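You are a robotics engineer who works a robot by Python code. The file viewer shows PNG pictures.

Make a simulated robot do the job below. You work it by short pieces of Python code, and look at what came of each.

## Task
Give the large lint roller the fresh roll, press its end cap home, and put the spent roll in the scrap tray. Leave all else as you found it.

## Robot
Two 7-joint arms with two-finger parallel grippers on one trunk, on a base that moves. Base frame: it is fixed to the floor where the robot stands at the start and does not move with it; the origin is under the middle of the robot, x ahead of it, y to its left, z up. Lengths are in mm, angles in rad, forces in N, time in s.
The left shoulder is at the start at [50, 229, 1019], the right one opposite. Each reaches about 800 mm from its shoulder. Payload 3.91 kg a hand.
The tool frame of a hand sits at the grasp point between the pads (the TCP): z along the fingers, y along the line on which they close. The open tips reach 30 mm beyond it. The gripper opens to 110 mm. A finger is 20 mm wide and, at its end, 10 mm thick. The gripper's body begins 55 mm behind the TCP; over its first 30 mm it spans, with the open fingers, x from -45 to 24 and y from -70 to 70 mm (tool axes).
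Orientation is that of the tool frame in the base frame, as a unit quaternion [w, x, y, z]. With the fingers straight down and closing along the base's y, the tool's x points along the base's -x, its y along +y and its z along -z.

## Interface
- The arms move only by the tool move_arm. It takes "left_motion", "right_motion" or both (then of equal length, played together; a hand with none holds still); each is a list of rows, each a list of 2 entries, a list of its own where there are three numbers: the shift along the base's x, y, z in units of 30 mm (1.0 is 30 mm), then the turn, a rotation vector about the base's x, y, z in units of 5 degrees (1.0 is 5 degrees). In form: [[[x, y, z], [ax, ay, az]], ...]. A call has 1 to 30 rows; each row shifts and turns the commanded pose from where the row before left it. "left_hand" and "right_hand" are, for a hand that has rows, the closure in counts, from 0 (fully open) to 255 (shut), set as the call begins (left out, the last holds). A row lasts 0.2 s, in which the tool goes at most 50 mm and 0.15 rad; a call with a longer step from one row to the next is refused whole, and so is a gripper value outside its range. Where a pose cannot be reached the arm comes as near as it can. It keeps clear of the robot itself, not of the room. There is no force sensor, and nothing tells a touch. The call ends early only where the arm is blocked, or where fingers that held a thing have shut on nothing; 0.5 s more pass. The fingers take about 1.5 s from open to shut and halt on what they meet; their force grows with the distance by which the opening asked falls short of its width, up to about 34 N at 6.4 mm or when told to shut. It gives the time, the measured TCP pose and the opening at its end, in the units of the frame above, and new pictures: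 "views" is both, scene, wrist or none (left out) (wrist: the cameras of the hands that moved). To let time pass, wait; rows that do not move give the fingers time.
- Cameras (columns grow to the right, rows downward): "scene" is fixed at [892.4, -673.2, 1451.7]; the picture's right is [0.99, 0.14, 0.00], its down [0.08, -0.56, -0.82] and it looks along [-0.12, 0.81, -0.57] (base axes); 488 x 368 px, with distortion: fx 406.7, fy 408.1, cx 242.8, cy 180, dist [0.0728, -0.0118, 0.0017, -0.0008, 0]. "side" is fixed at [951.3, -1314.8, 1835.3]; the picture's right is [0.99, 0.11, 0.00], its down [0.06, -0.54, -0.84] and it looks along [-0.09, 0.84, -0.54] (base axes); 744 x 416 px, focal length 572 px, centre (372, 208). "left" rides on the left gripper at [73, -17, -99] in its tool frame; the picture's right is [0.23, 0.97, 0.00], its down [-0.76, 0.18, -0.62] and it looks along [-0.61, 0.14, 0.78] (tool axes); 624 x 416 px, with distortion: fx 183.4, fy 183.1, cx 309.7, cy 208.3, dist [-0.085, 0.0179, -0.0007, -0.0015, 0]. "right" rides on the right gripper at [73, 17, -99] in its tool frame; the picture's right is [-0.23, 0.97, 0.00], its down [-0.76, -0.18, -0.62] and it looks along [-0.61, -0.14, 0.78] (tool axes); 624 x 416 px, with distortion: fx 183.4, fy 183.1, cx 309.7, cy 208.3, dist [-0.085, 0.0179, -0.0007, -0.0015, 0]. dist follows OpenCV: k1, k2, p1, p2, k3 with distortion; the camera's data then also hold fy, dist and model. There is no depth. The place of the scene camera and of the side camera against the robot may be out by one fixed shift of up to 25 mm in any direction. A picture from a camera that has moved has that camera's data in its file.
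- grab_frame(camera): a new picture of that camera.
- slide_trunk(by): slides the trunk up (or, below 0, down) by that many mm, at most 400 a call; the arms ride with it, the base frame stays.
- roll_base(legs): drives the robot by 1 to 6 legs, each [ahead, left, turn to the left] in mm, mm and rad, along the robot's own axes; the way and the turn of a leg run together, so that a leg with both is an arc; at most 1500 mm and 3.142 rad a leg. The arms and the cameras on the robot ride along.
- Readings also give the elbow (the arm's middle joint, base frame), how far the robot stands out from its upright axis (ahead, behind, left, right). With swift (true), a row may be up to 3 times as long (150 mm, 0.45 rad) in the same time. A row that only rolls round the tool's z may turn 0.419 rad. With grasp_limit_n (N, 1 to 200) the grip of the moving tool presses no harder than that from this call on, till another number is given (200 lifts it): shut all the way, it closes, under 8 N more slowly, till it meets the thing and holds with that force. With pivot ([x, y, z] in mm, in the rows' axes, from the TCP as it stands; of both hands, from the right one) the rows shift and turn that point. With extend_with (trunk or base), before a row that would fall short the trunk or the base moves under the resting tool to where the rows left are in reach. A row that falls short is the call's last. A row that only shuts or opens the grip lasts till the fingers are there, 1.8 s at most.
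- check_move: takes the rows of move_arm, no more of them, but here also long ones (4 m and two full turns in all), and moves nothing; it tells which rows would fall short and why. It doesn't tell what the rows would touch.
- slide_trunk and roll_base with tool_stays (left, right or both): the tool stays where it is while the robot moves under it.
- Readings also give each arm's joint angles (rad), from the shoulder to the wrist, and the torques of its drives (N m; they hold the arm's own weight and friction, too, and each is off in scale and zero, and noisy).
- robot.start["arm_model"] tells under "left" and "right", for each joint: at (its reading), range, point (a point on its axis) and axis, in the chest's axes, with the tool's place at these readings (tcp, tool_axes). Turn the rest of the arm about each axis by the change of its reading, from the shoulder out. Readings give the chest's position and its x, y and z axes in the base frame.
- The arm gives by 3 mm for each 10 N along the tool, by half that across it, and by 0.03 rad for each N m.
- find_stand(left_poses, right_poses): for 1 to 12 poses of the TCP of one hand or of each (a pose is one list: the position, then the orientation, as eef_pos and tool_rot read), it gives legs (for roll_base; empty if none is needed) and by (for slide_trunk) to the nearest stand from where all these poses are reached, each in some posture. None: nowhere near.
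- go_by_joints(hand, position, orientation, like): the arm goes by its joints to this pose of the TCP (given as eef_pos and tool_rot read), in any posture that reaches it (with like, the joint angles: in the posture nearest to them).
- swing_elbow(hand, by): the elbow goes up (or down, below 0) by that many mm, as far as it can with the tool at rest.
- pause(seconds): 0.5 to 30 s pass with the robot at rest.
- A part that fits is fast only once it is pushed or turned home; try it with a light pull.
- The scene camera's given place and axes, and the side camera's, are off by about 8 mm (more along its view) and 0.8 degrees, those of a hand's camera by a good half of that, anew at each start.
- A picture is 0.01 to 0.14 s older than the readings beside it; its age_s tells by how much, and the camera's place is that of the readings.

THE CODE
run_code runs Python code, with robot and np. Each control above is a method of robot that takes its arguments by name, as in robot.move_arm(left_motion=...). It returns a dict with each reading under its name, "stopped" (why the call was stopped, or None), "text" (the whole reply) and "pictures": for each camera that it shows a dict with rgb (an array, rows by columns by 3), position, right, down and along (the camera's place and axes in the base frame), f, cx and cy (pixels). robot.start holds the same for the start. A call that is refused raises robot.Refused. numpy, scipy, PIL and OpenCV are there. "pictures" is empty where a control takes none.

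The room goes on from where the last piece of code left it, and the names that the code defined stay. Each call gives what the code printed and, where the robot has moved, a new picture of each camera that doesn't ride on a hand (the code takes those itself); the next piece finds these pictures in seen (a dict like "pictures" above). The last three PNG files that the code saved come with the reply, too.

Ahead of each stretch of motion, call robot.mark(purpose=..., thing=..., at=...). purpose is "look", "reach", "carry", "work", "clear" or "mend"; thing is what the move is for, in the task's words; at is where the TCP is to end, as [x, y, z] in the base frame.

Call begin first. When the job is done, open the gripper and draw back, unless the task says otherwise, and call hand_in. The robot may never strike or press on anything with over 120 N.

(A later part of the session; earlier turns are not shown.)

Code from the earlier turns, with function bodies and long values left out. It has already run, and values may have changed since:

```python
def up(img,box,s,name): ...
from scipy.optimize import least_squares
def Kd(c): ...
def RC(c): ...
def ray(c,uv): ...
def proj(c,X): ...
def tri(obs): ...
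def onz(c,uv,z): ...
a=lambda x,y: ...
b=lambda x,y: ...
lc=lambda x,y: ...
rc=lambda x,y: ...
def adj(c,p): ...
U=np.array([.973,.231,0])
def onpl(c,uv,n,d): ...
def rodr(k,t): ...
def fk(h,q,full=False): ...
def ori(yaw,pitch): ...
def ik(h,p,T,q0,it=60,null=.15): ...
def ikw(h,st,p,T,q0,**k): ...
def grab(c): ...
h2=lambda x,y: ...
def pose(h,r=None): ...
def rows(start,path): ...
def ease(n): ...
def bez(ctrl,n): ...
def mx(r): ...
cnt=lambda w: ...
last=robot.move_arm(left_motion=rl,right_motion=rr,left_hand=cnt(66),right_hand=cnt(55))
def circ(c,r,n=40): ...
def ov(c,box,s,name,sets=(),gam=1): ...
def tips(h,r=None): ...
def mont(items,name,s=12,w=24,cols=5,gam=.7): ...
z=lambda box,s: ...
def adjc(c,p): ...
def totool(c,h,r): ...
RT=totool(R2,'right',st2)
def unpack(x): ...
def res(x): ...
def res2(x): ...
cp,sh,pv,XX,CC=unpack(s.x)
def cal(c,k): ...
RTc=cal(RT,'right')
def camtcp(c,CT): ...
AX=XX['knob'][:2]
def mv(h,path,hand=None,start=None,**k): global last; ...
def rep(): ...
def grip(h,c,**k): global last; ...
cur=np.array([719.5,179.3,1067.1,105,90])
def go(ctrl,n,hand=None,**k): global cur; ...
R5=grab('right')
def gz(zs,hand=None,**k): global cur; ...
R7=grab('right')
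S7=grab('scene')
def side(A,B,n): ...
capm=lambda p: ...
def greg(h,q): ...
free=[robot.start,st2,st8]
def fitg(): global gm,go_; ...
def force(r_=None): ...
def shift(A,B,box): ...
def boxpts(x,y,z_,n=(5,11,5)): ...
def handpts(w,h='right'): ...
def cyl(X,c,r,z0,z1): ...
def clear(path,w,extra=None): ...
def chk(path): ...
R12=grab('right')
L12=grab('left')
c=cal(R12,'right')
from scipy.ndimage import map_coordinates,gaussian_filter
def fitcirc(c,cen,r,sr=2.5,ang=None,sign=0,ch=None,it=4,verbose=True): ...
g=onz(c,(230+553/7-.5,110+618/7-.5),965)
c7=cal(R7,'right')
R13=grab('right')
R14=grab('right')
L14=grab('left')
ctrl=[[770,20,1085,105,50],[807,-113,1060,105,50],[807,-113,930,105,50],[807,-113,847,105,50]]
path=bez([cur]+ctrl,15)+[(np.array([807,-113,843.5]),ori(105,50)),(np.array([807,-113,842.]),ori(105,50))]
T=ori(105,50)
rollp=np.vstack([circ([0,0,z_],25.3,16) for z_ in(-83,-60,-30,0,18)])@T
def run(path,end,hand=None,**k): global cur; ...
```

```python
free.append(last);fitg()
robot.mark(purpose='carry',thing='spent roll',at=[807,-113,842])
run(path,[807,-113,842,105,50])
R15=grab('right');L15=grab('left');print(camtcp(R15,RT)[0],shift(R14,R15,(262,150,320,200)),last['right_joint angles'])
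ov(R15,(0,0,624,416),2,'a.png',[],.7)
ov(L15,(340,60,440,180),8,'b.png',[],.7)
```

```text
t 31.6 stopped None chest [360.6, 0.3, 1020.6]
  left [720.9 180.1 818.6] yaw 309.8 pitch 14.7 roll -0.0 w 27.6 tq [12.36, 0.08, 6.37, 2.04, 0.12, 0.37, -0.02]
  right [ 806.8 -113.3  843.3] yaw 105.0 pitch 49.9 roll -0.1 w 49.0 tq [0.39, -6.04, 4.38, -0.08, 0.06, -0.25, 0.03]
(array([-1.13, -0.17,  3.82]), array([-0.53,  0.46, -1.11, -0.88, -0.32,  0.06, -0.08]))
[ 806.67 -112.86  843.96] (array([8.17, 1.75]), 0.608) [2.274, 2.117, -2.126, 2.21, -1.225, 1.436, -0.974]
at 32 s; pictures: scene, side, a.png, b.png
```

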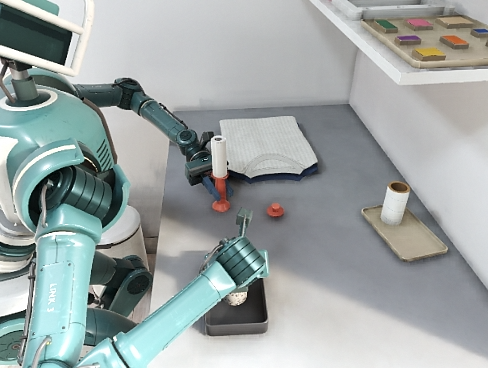

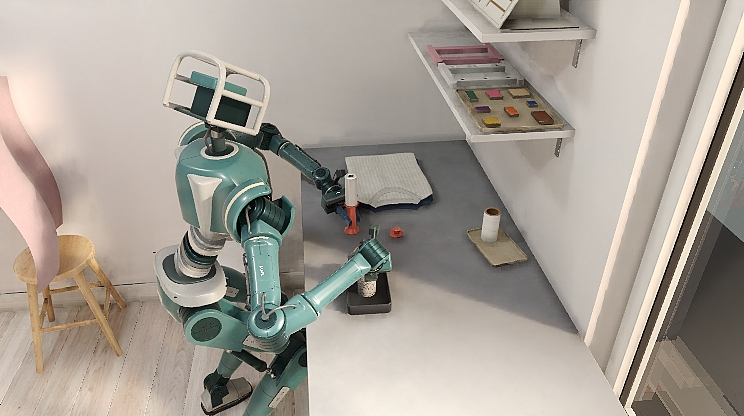

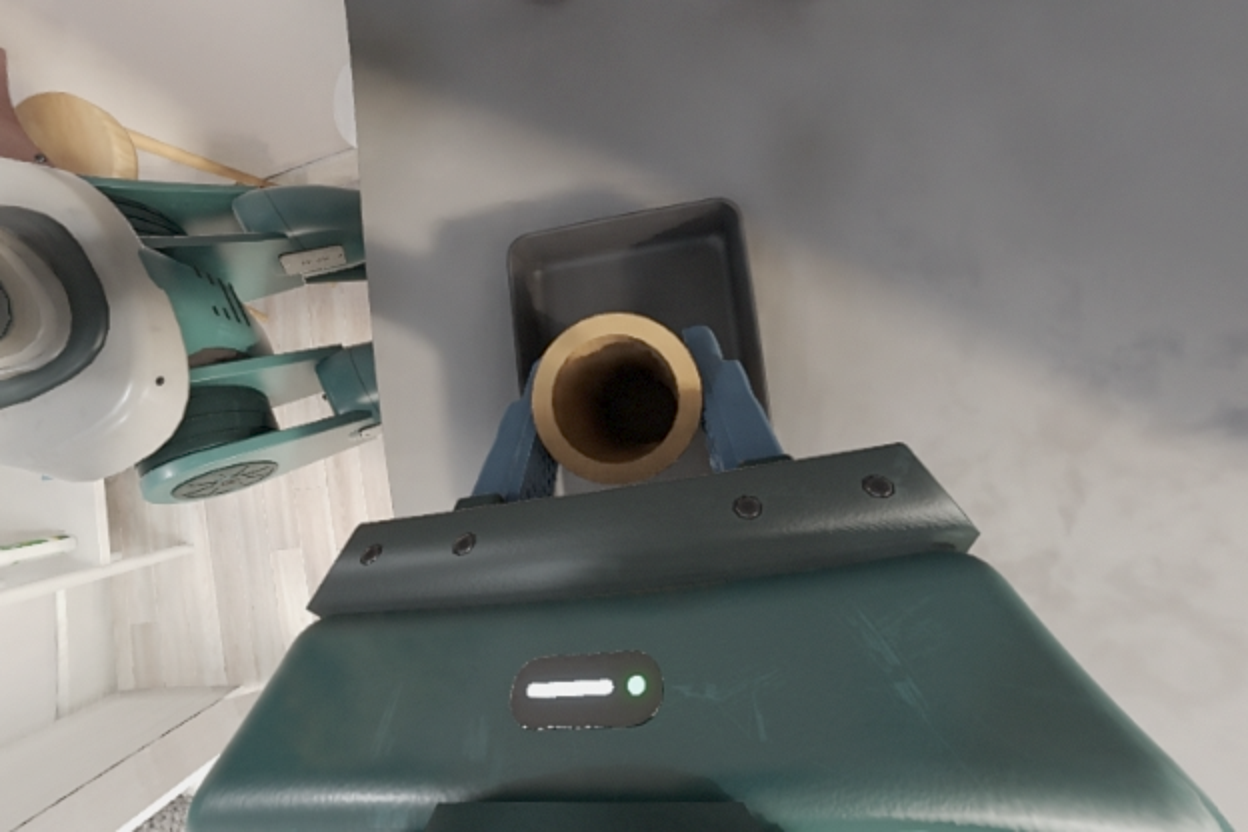

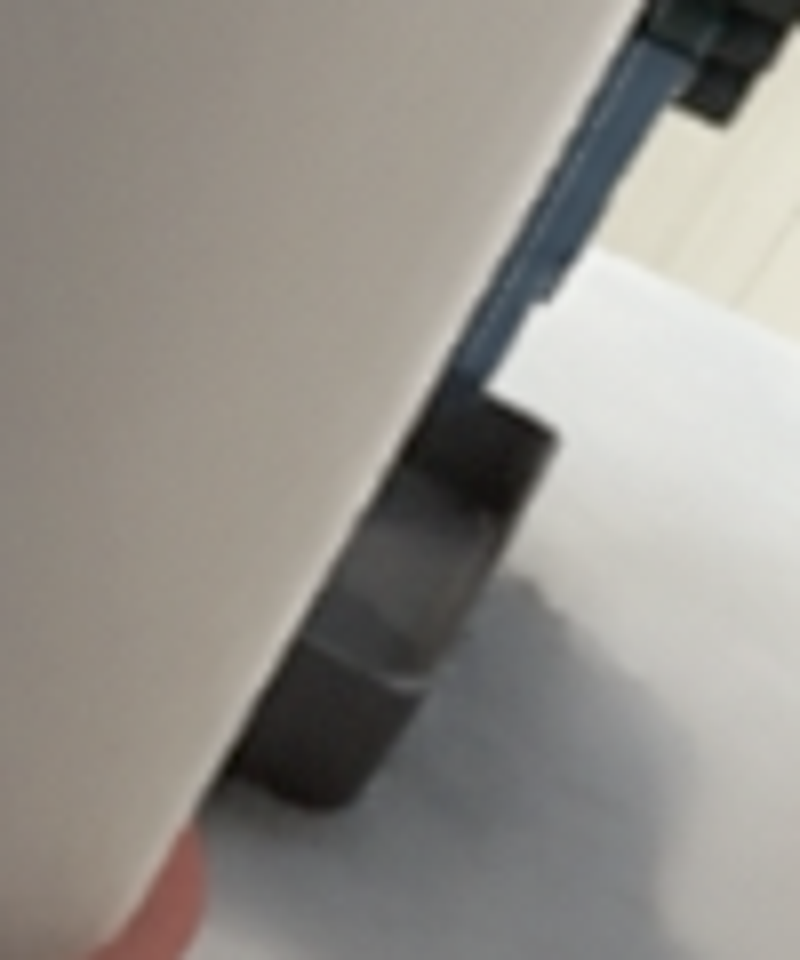

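```python
robot.mark(purpose='clear',thing='spent roll',at=[807,-113,842])
grip('right',cnt(80));print(force());R16=grab('right')
print(fitcirc(cal(R16,'right'),[806,-110,862],25,3,ch=[1,0,-1],sign=-1),fitcirc(cal(R15,'right'),[806,-110,862],25,3,ch=[1,0,-1],sign=-1))
gf=np.array([1162,186,844.]);pf=gf-ori(35,50)[:,2]*55
ctrl=[[812,-140,990,105,50],[880,-110,990,85,50],[1060,110,970,40,50],[*pf,35,50]]
path=bez([cur]+ctrl,17);chk(path)
H=handpts(80)
for p,T in path:
    X=p+H@T.T;print(p.round(),round(cyl(X,np.array([806.5,-111]),25.3,757,863)),round(cyl(X,gf[:2],25.3,757,863)))
```

```text
t 32.4 stopped None chest [360.8, 0.3, 1020.5]
  left [721.  180.1 818.5] yaw 309.8 pitch 14.7 roll -0.0 w 27.6 tq [12.7, 0.48, 6.3, 2.07, 0.14, 0.36, -0.02]
  right [ 806.2 -115.2  843.2] yaw 105.0 pitch 49.9 roll -0.1 w 79.9 tq [1.36, -6.03, 5.55, 0.73, 0.39, -0.26, 0.14]
(array([ 0.37,  0.38, -0.4 ]), array([ 0.44,  0.47,  0.05, -0.07,  0.01,  0.04,  0.03]))
(array([ 806.55, -110.53,  862.  ]), np.float64(24.81), np.float64(0.09)) (array([ 806.1 , -110.55,  862.  ]), np.float64(25.04), np.float64(0.1))
(np.float64(47.60442314379872), np.float64(0.1327258060299923)) every row is in reach
[ 808. -116.  861.] 14 380
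[ 811. -119.  883.] 12 379
[ 816. -120.  905.] 14 377
[ 825. -118.  925.] 33 371
[ 838. -112.  942.] 50 361
[ 856. -100.  955.] 63 344
[878. -83. 964.] 75 321
[905. -59. 969.] 97 291
[935. -31. 969.] 122 257
[967.   1. 965.] 139 219
[1000.   35.  958.] 171 180
[1032.   68.  948.] 205 140
[1061.   98.  937.] 234 103
[1086.  123.  923.] 254 71
[1107.  143.  910.] 267 45
[1122.  157.  897.] 274 27
[1133.  166.  886.] 277 17
at 32 s; pictures: scene, side
```

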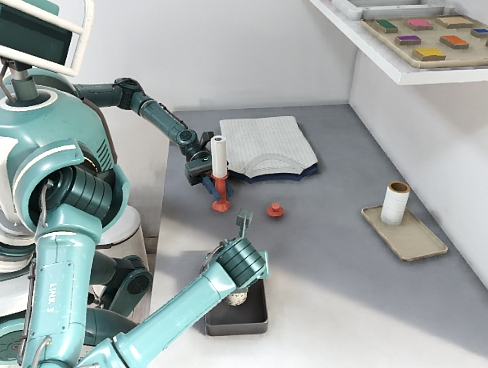

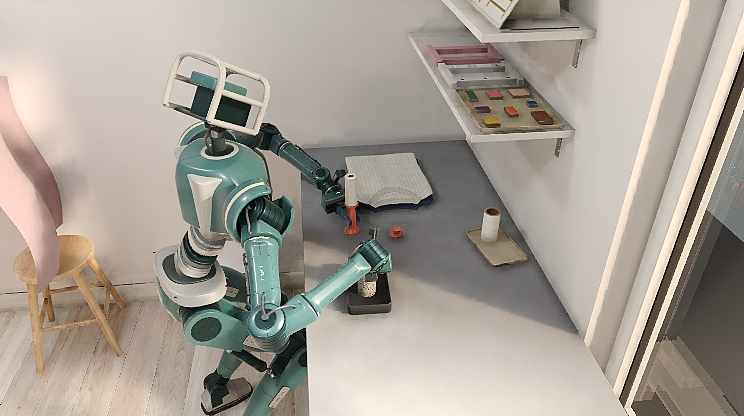

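```python
free.append(last);fitg()
robot.mark(purpose='reach',thing='fresh roll',at=gf.tolist())
run(bez([cur]+ctrl,18),ctrl[-1])
R17=grab('right');print(camtcp(R17,RT)[0],last['right_joint angles']);c=cal(R17,'right')
f1=fitcirc(c,[1162,186,862],25,5,ch=[1,0,-1],sign=-1);print(f1,fitcirc(c,f1[0],19,2,sign=1))
ov(c,(230,80,400,250),6,'a.png',[circ(f1[0],f1[1]),circ([*f1[0][:2],761],f1[1])],.8)
```

```text
t 36.6 stopped None chest [361.7, -0.3, 1018.3]
  left [721.  180.1 818.5] yaw 309.8 pitch 14.7 roll -0.0 w 27.6 tq [12.35, 0.44, 6.4, 2.0, 0.13, 0.37, -0.01]
  right [1135.   164.3  886.4] yaw 35.0 pitch 49.7 roll -0.2 w 79.9 tq [16.57, -0.89, 5.4, -2.5, -0.4, -0.6, 0.13]
(array([-0.83,  0.09,  0.32]), array([ 0.34,  0.38, -0.26,  0.3 , -0.09, -0.1 ,  0.02]))
[1136.28  164.28  886.11] [1.829, 0.654, -2.066, 1.021, -1.529, 0.75, 0.49]
(array([1165.11,  187.36,  862.  ]), np.float64(24.9), np.float64(0.2)) (array([1165.12,  187.37,  862.  ]), np.float64(18.74), np.float64(0.09))
at 37 s; pictures: scene, side, a.png
```

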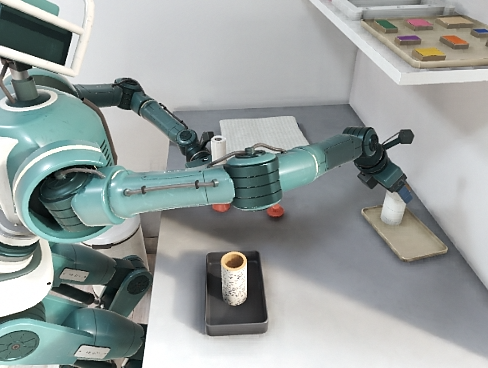

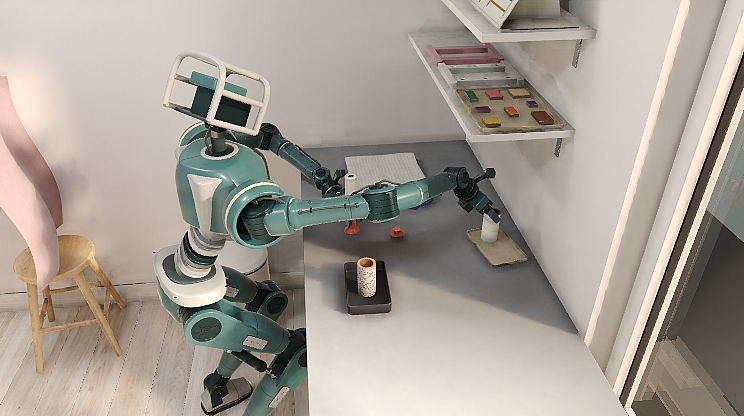

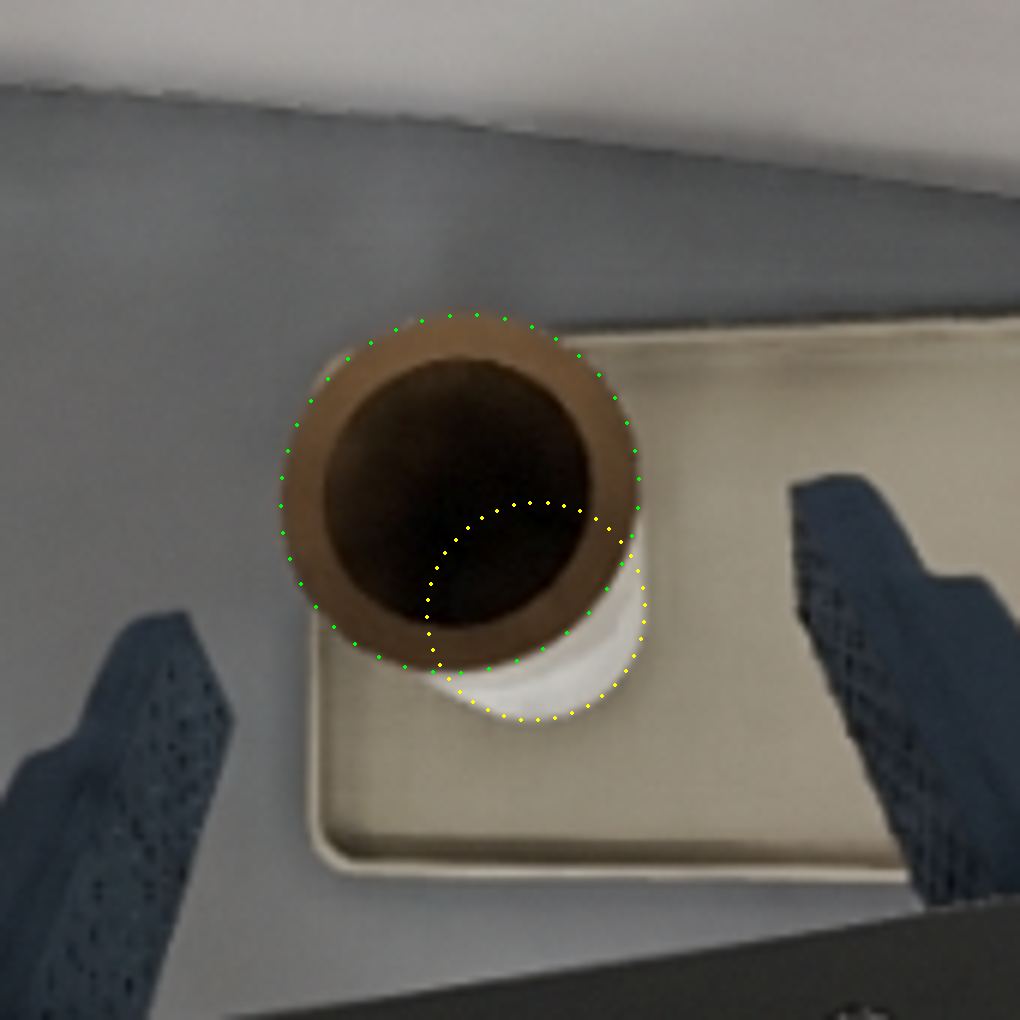

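```python
free.append(last);fitg()
tg=cur+np.array([26.3,21.4,-42.5,0,0])
run(bez([cur,tg],4),tg)
R18=grab('right')
def intool(c,pitch=50):
    # camera in a level frame at the TCP: x forward, y left
    T=ori(0,pitch);d=dict(c);d['position']=T@RTc['position'];d['right'],d['down'],d['along']=RC(RTc)@T.T;return d
for im in(R12,R13,R14,R18):
    f1=fitcirc(intool(im),[3,0,18],25,4,ch=[1,0,-1],sign=-1);print(f1,fitcirc(intool(im),f1[0],19,1.5,sign=1))
ov(R18,(230,110,400,270),5,'a.png',[],.8)
```

```text
t 37.9 stopped None chest [361.8, -0.3, 1018.3]
  left [721.1 180.1 818.5] yaw 309.9 pitch 14.7 roll 0.1 w 27.6 tq [12.16, 0.41, 6.51, 2.04, 0.17, 0.34, -0.02]
  right [1158.6  187.3  844.3] yaw 35.0 pitch 49.7 roll -0.1 w 79.9 tq [17.37, 0.12, 4.21, -2.47, -0.29, -0.64, 0.15]
(array([-1.26,  0.11,  1.03]), array([-0.16,  0.31, -0.37,  0.24, -0.03, -0.08,  0.03]))
(array([ 2.88, -0.52, 18.  ]), np.float64(25.02), np.float64(0.09)) (array([ 2.79, -0.58, 18.  ]), np.float64(18.9), np.float64(0.1))
(array([ 2.47,  0.02, 18.  ]), np.float64(24.93), np.float64(0.12)) (array([ 2.36, -0.05, 18.  ]), np.float64(18.84), np.float64(0.09))
(array([ 2.45, -0.06, 18.  ]), np.float64(24.93), np.float64(0.13)) (array([ 2.32, -0.02, 18.  ]), np.float64(18.79), np.float64(0.1))
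(array([ 2.83, -4.24, 18.  ]), np.float64(26.43), np.float64(0.48)) (array([ 5.08, -3.83, 18.  ]), np.float64(18.53), np.float64(0.1))
at 38 s; pictures: scene, side, a.png
```

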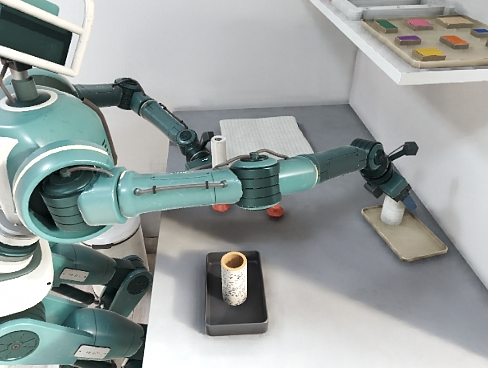

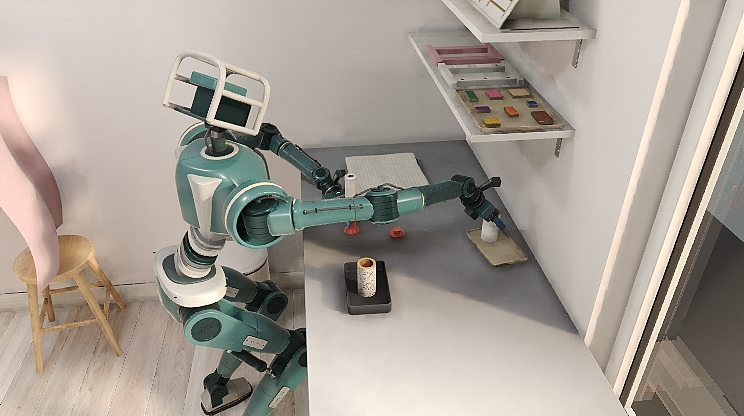

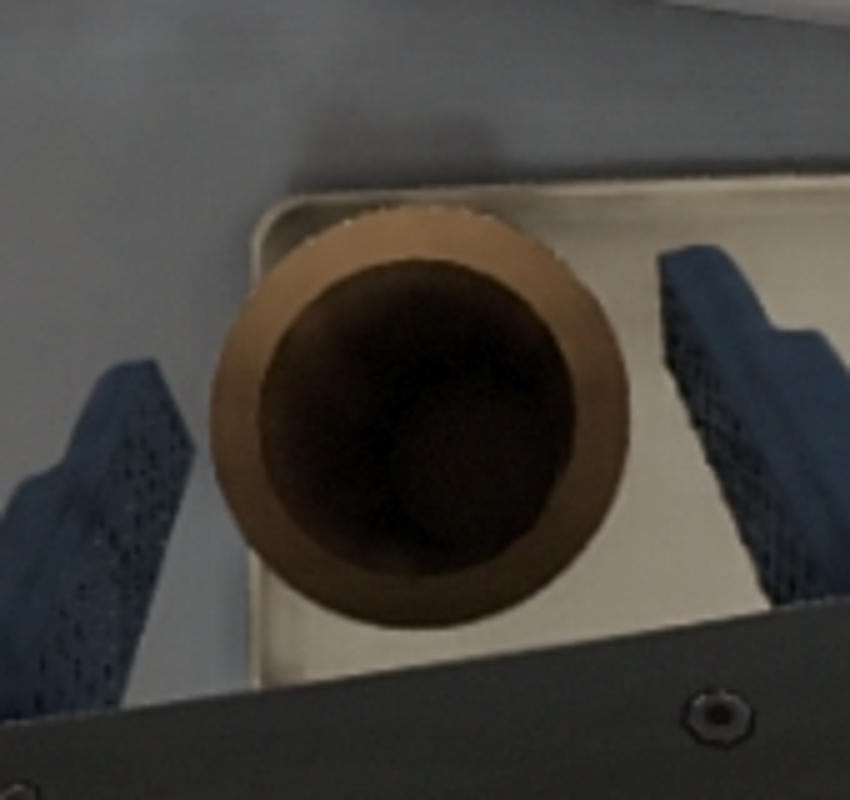

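```python
Rz=lambda d:rodr([0,0,1],np.radians(d))
tg=cur+np.r_[Rz(35)@[2,-3.3,-.5],0,0]
run(bez([cur,tg],1),tg,cnt(66))
def rim(im):
    f1=fitcirc(intool(im),[3,0,18],19,4,sign=1);return fitcirc(intool(im),f1[0],19,1.5,sign=1)
f=rim(grab('right'));print(f)
if abs(f[0][1])<2.2:
    grip('right',255,grasp_limit_n=18);print(force());R19=grab('right');print(rim(R19))
    ov(R19,(230,110,400,270),5,'a.png',[],.6)
```

```text
t 38.9 stopped None chest [361.8, -0.3, 1018.3]
  left [721.1 180.1 818.5] yaw 309.9 pitch 14.7 roll 0.1 w 27.6 tq [12.74, 0.39, 6.29, 2.12, 0.13, 0.38, -0.01]
  right [1160.8  185.3  843.7] yaw 35.0 pitch 49.9 roll 0.0 w 65.6 tq [17.9, 0.05, 4.34, -2.61, -0.3, -0.62, 0.15]
(array([-0.33,  0.14, -0.03]), array([ 0.31,  0.19, -0.13,  0.08, -0.05, -0.06,  0.03]))
(array([ 3.49, -0.1 , 18.  ]), np.float64(18.82), np.float64(0.07))
t 40.1 stopped None chest [361.7, -0.3, 1018.3]
  left [721.1 180.1 818.5] yaw 309.9 pitch 14.7 roll 0.1 w 27.6 tq [12.62, 0.46, 6.37, 2.12, 0.13, 0.36, 0.0]
  right [1160.9  185.3  843.9] yaw 35.0 pitch 49.9 roll 0.0 w 48.8 tq [17.32, -0.7, 4.24, -2.85, -0.22, -0.52, 0.14]
(array([-0.31,  0.01,  0.62]), array([-0.27, -0.56, -0.23, -0.16,  0.03,  0.04,  0.02]))
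(array([ 3.58, -0.07, 18.  ]), np.float64(18.76), np.float64(0.1))
at 40 s; pictures: scene, side, a.png
```

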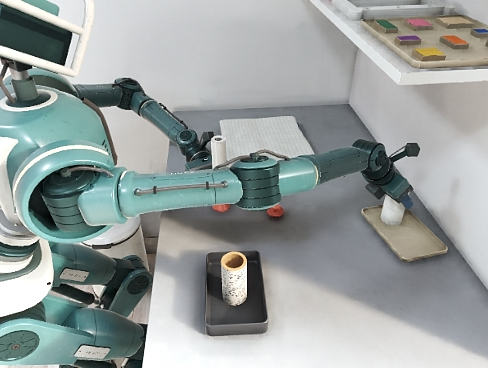

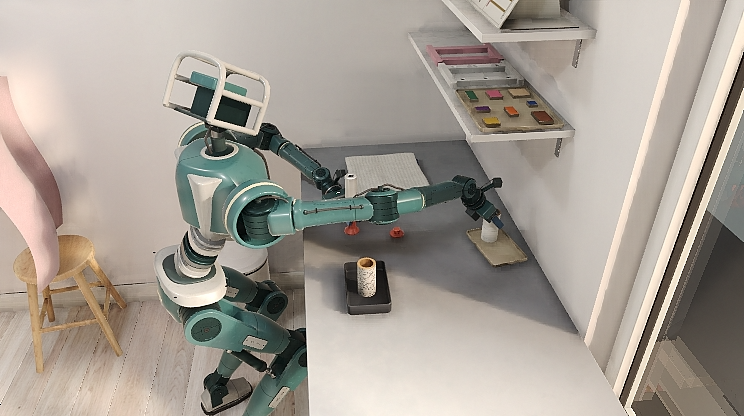

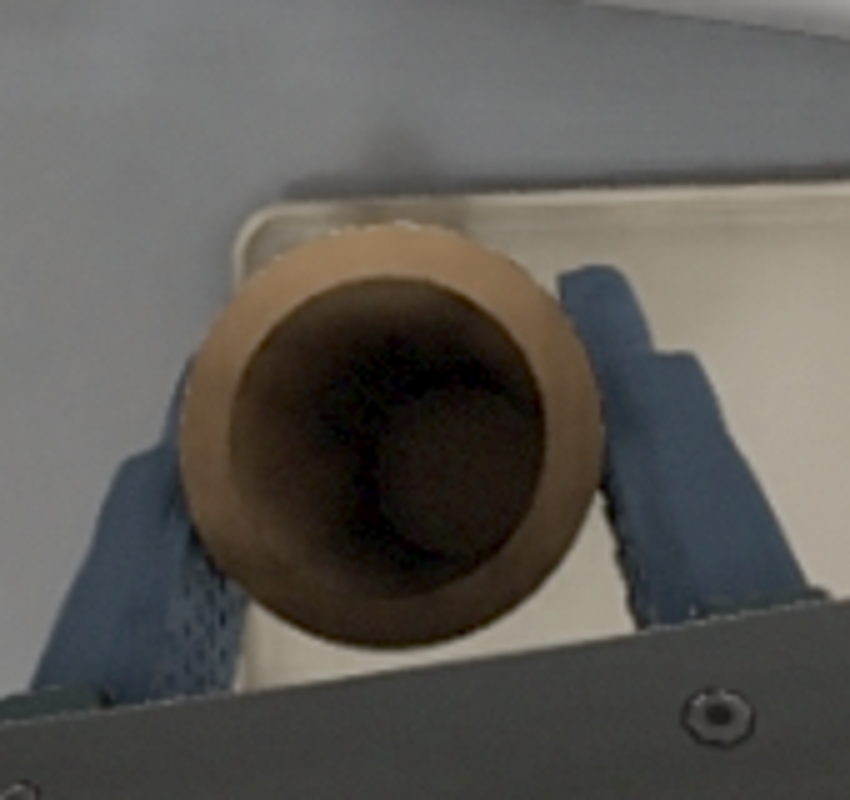

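```python
ctrl=[[1150,180,960,35,50],[960,130,1000,65,50],[820,140,1140,100,50],[728,172,1110,105,50],[722.7,175.8,1063,105,50]]
path=bez([cur]+ctrl,20);chk(path);H=np.vstack([handpts(49),rollp]);ok=True
for p,T in path:
    X=p+H@T.T;sh_=np.hypot(np.maximum(1000-X@U,0),np.maximum(1185-X[:,2],0)).min();cr=cyl(X,AX,18,757,966)
    print(p.round(),round(sh_),round(cr));ok&=sh_>40 and cr>10
if ok:
    robot.mark(purpose='carry',thing='fresh roll',at=[722.7,175.8,947])
    run(path,ctrl[-1]);R20=grab('right');L20=grab('left');print(rim(R20),shift(L14,L20,(275,130,375,200)))
    side(ov(R14,(285,170,350,235),11,None,[],.7),ov(R20,(285,170,350,235),11,None,[],.7),'a.png')
```

```text
(np.float64(45.621443168522624), np.float64(0.12463752966633335)) every row is in reach
[1160.  184.  859.] 121 255
[1152.  182.  878.] 102 253
[1139.  179.  898.] 82 251
[1120.  174.  919.] 61 250
[1094.  169.  941.] 38 233
[1063.  164.  964.] 16 212
[1027.  159.  987.] 10 193
[ 988.  155. 1010.] 13 170
[ 948.  152. 1032.] 11 155
[ 909.  151. 1052.] 41 145
[ 871.  151. 1069.] 69 110
[ 837.  153. 1082.] 91 81
[ 807.  156. 1090.] 114 60
[ 781.  160. 1094.] 134 49
[ 761.  164. 1094.] 151 45
[ 745.  168. 1090.] 164 41
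[ 735.  171. 1084.] 173 35
[ 728.  174. 1077.] 179 28
[ 724.  175. 1070.] 182 21
[ 723.  176. 1063.] 184 15
at 40 s; pictures: scene, side
```

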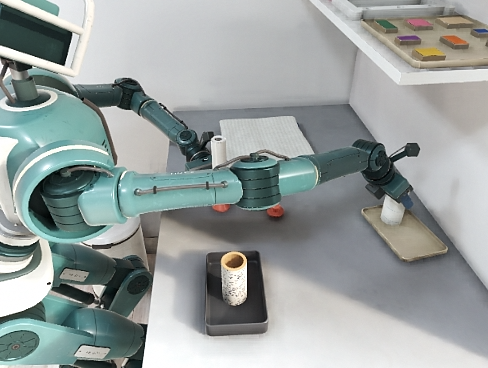

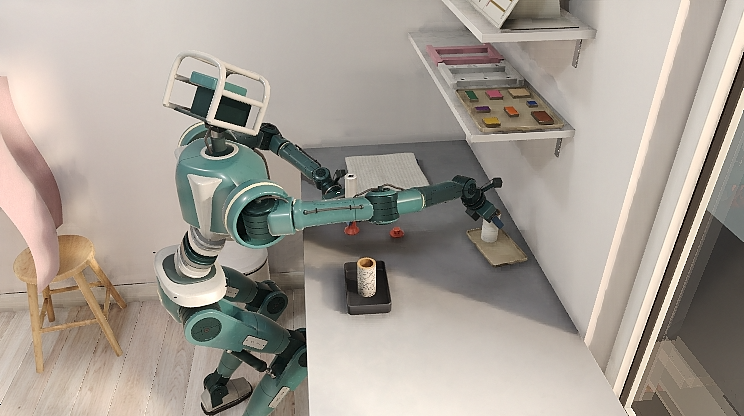

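```python
ctrl=[[1152,181,945,35,50],[930,130,850,60,50],[815,140,1110,95,50],[728,172,1112,105,50],[722.7,175.8,1063,105,50]]
path=bez([cur]+ctrl,20);chk(path);ok=True
for p,T in path:
    X=p+H@T.T;sh_=np.hypot(np.maximum(1000-X@U,0),np.maximum(1185-X[:,2],0)).min();cr=cyl(X,AX,18,757,966)
    print(p.round(),round(sh_),round(cr));ok&=sh_>40 and cr>10
if ok:
    robot.mark(purpose='carry',thing='fresh roll',at=[722.7,175.8,947])
    run(path,ctrl[-1]);R20=grab('right');L20=grab('left');print(rim(R20),shift(L14,L20,(275,130,375,200)))
    side(ov(R14,(285,170,350,235),11,None,[],.7),ov(R20,(285,170,350,235),11,None,[],.7),'a.png')
```

```text
(np.float64(45.80822427026057), np.float64(0.1208575351303798)) every row is in reach
[1160.  185.  856.] 124 254
[1152.  182.  869.] 111 251
[1137.  179.  881.] 99 244
[1116.  175.  892.] 88 235
[1088.  170.  902.] 77 224
[1055.  164.  915.] 65 196
[1017.  159.  930.] 58 169
[977. 155. 948.] 65 146
[937. 152. 970.] 60 120
[898. 151. 993.] 70 105
[ 862.  151. 1018.] 94 88
[ 829.  153. 1040.] 113 66
[ 801.  157. 1059.] 127 39
[ 777.  160. 1073.] 142 28
[ 758.  164. 1081.] 155 32
[ 744.  168. 1083.] 166 34
[ 734.  171. 1081.] 174 32
[ 728.  174. 1076.] 179 27
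[ 724.  175. 1070.] 182 21
[ 723.  176. 1063.] 184 15
t 44.4 stopped None chest [361.8, -0.3, 1018.8]
  left [721.1 180.2 818.5] yaw 309.9 pitch 14.7 roll 0.1 w 27.6 tq [12.48, 0.54, 6.41, 2.08, 0.14, 0.37, 0.0]
  right [ 723.6  175.8 1062.1] yaw 104.9 pitch 50.0 roll -0.0 w 48.7 tq [9.37, -1.92, 5.94, -3.87, -0.15, -0.68, 0.13]
(array([-0.2 , -0.11, -0.44]), array([-0.04,  0.26,  0.19, -0.09, -0.03, -0.09,  0.01]))
(array([ 3.54, -0.07, 18.  ]), np.float64(18.77), np.float64(0.1)) (array([ 0.01, -0.02]), 0.999)
at 44 s; pictures: scene, side, a.png
```

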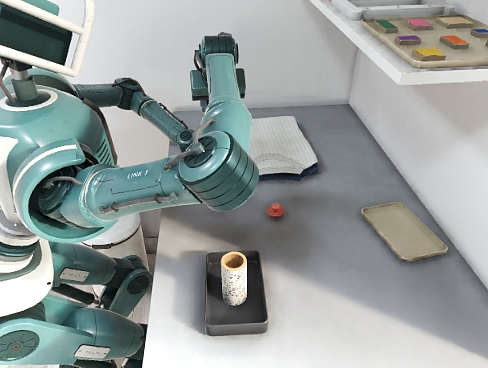

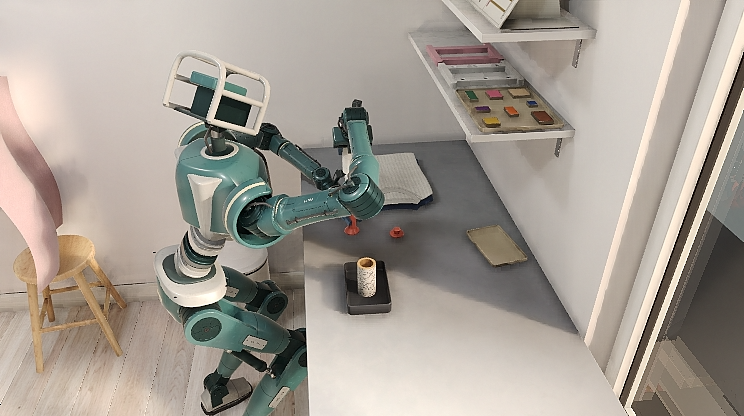

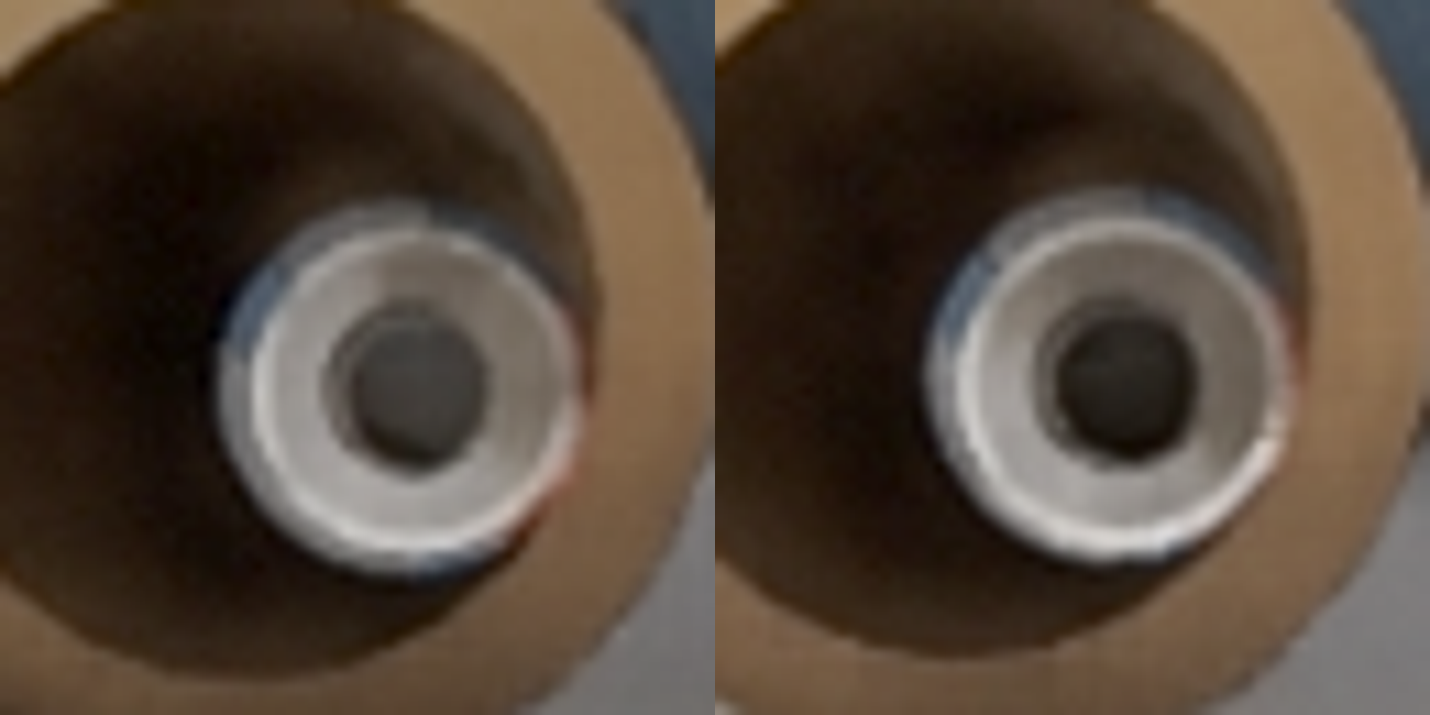

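```python
def align(im,zt):
    c=intool(im)
    bo=fitcirc(c,[3,0,-83.5],18.8,1.6,ang=np.arange(-60,190,4),sign=-1)
    sp=fitcirc(c,[2.5,0,965-zt],16.8,1.5,ang=np.arange(-70,130,4),sign=-1)
    ho=fitcirc(c,[2.5,0,965-zt],8.8,1.5,sign=1)
    return bo,sp,ho
for im,zt in((R14,1068.5),(R20,1062.5)):print(align(im,zt))
bo,sp,ho=align(R20,1062.5)
ov(intool(R20),(295,180,345,230),16,'a.png',[circ(*bo[:2]),circ(*sp[:2]),circ(*ho[:2])],.7)
```

```text
((array([  3.48,   2.06, -83.5 ]), np.float64(17.46), np.float64(0.26)), (array([   2.86,    1.27, -103.5 ]), np.float64(18.22), np.float64(0.16)), (array([   1.34,    1.84, -103.5 ]), np.float64(8.5), np.float64(0.3)))
((array([  3.72,   2.11, -83.5 ]), np.float64(17.9), np.float64(0.26)), (array([  3.31,   1.28, -97.5 ]), np.float64(18.21), np.float64(0.17)), (array([  2.41,   0.57, -97.5 ]), np.float64(8.3), np.float64(0.39)))
at 44 s; pictures: a.png
```

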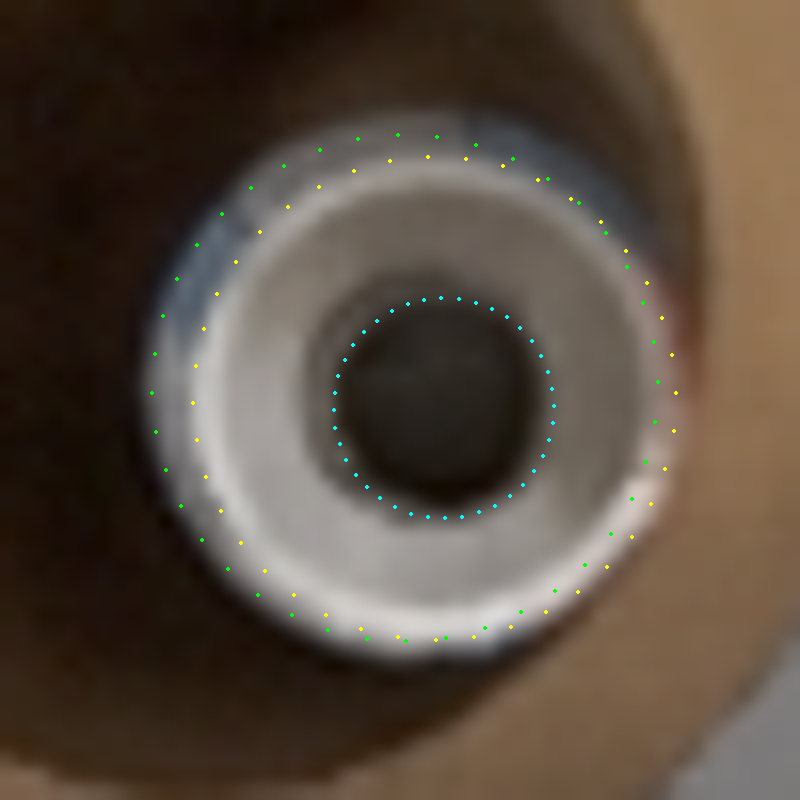

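```python
free.append(last);fitg()
T=ori(105,50)
run([(np.array([722.7,175.6,z_]),T) for z_ in(1057,1051,1047,1043,1037)],[722.7,175.6,1037,105,50])
R21=grab('right');L21=grab('left');f=rim(R21);sft=shift(L14,L21,(275,130,375,200));print(f,sft)
if abs(force()[0][2])<3 and abs(f[1]-18.77)<.25:
    gz([1028,1014,998,982,968,958,952]);print(force())
    R21=grab('right');L21=grab('left');print(rim(R21))
ov(R21,(230,110,400,270),5,'a.png',[],.8);up(L21['rgb'],(0,0,624,416),2,'b.png')
```

```text
t 45.7 stopped None chest [362.4, -1.0, 1018.8]
  left [721.1 180.1 818.5] yaw 309.9 pitch 14.8 roll -0.1 w 27.6 tq [11.97, 0.76, 6.71, 2.13, 0.15, 0.35, -0.02]
  right [ 722.   174.9 1037.7] yaw 104.8 pitch 50.1 roll -0.2 w 48.7 tq [9.33, -1.78, 5.94, -3.48, -0.11, -0.73, 0.18]
(array([-0.01, -0.5 , -0.15]), array([-0.03,  0.37,  0.1 ,  0.15,  0.02, -0.11,  0.06]))
(array([ 3.55, -0.04, 18.  ]), np.float64(18.76), np.float64(0.1)) (array([-0.02, -0.  ]), 0.998)
t 47.5 stopped None chest [362.4, -1.0, 1018.3]
  left [721.  180.1 818.5] yaw 309.8 pitch 14.7 roll -0.0 w 27.6 tq [13.0, -0.15, 6.12, 1.91, 0.15, 0.41, 0.03]
  right [723.2 176.9 951.5] yaw 104.8 pitch 50.2 roll -0.1 w 48.7 tq [9.39, -1.32, 6.34, -3.06, -0.05, -0.64, 0.07]
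(array([ 0.37,  0.82, -1.23]), array([-0.21,  0.5 ,  0.32, -0.44,  0.11, -0.02, -0.05]))
(array([ 3.37,  0.08, 18.  ]), np.float64(18.75), np.float64(0.1))
at 48 s; pictures: scene, side, a.png, b.png
```

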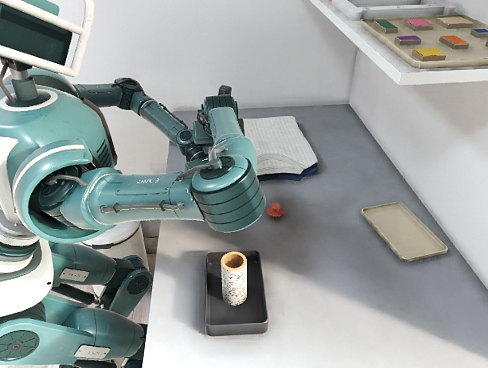

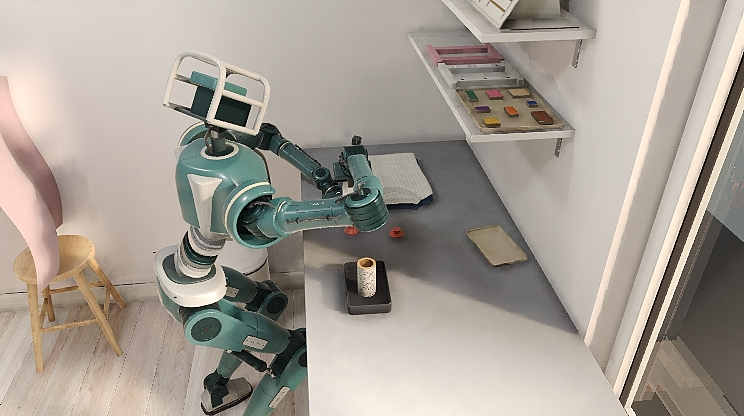

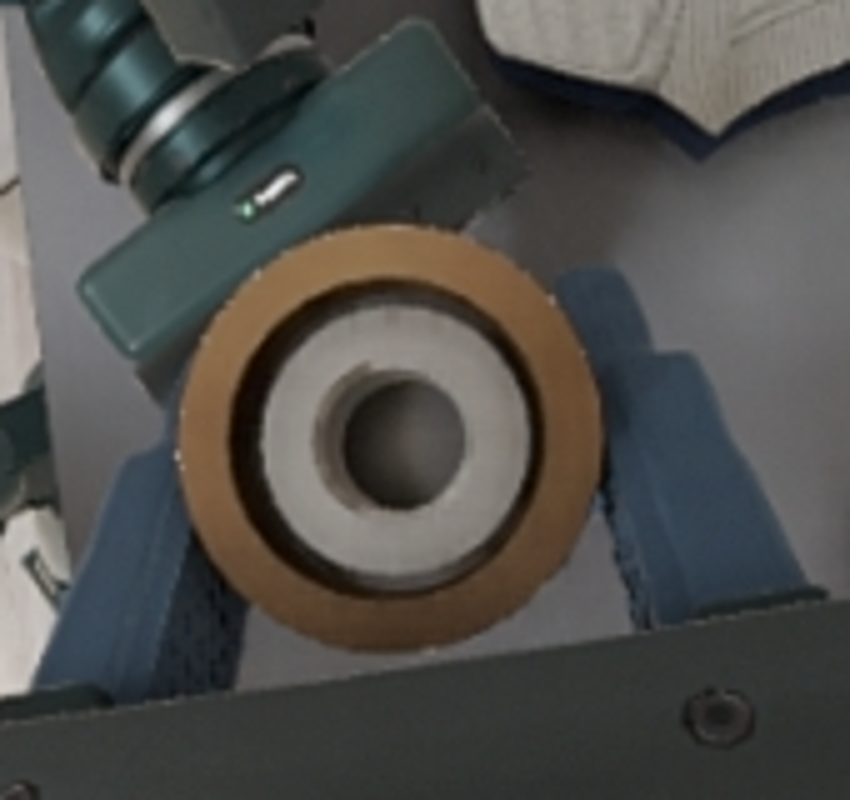

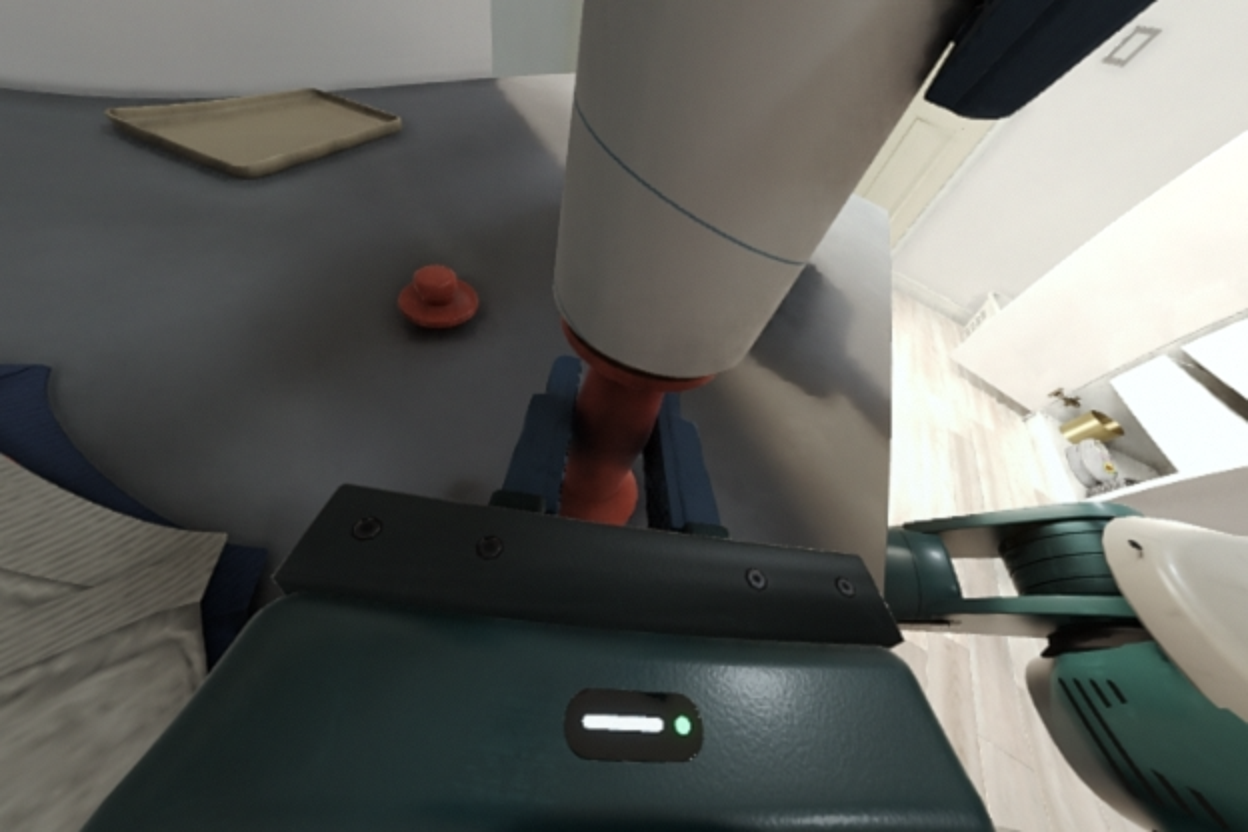

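```python
gz([948.5,946.5]);print(force())
robot.mark(purpose='clear',thing='fresh roll',at=[722.7,175.6,946.5])
grip('right',cnt(76));print(force())
R22=grab('right');L22=grab('left');print(rim(R22),shift(L14,L22,(282,205,325,255)))
side(ov(R12,(250,140,370,260),6,None,[],.7),ov(R22,(250,140,370,260),6,None,[],.7),'a.png')
side(ov(L12,(260,120,400,260),5,None,[],.7),ov(L22,(260,120,400,260),5,None,[],.7),'b.png')
ctrl=[[*(cur[:3]-ori(105,50)[:,2]*70),105,50],[735,95,1090,105,50],[880,125,1080,105,65],[870,164,960,105,90],[870,164.5,835,105,90]]
path=bez([cur]+ctrl,17);clear(path,76);chk(path)
```

```text
t 48.3 stopped None chest [362.3, -1.2, 1018.4]
  left [721.  180.  818.5] yaw 309.9 pitch 14.8 roll -0.1 w 27.6 tq [13.03, 0.05, 6.09, 1.91, 0.23, 0.39, 0.02]
  right [722.7 176.2 947. ] yaw 104.8 pitch 50.1 roll 0.1 w 48.7 tq [8.38, -2.51, 5.28, -2.85, -0.15, -0.25, 0.06]
(array([-0.55,  0.38,  2.44]), array([-1.23, -0.72, -0.73, -0.31,  0.01,  0.37, -0.06]))
t 49.1 stopped None chest [362.4, -1.1, 1018.3]
  left [721.1 180.1 818.5] yaw 309.8 pitch 14.7 roll -0.0 w 27.6 tq [12.28, 0.74, 6.51, 1.99, 0.14, 0.4, 0.0]
  right [722.  175.5 945.8] yaw 104.8 pitch 50.2 roll -0.1 w 75.7 tq [9.54, -1.51, 5.97, -2.58, -0.14, -0.62, 0.12]
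(array([ 0.  ,  0.1 , -0.04]), array([-0.08,  0.28, -0.05, -0.06,  0.02, -0.  ,  0.  ]))
(array([ 4.12,  0.34, 18.  ]), np.float64(19.03), np.float64(0.1)) (array([ 0.01, -0.28]), 0.995)
[725. 168. 956.] roller 13 cap 167 left 41 fresh 347 minz 927
[727. 159. 969.] roller 12 cap 176 left 52 fresh 351 minz 940
[731. 150. 985.] roller 11 cap 187 left 67 fresh 355 minz 955
[ 737.  140. 1001.] roller 18 cap 200 left 84 fresh 359 minz 972
[ 747.  132. 1018.] roller 31 cap 212 left 102 fresh 360 minz 988
[ 760.  127. 1031.] roller 43 cap 221 left 117 fresh 358 minz 1001
[ 777.  124. 1040.] roller 54 cap 226 left 129 fresh 347 minz 1009
[ 795.  124. 1042.] roller 58 cap 226 left 136 fresh 330 minz 1011
[ 815.  128. 1036.] roller 56 cap 219 left 140 fresh 310 minz 1005
[ 833.  133. 1022.] roller 52 cap 205 left 141 fresh 287 minz 991
[ 848.  140. 1001.] roller 53 cap 184 left 139 fresh 263 minz 970
[858. 147. 975.] roller 61 cap 158 left 135 fresh 242 minz 943
[865. 154. 944.] roller 60 cap 130 left 109 fresh 226 minz 913
[869. 159. 913.] roller 48 cap 100 left 84 fresh 217 minz 882
[870. 162. 883.] roller 48 cap 72 left 65 fresh 205 minz 853
[870. 164. 856.] roller 47 cap 48 left 56 fresh 196 minz 826
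[870. 164. 835.] roller 47 cap 32 left 56 fresh 192 minz 805
(np.float64(31.952533594393355), np.float64(0.08807328466275346)) every row is in reach
at 49 s; pictures: scene, side, a.png, b.png
```

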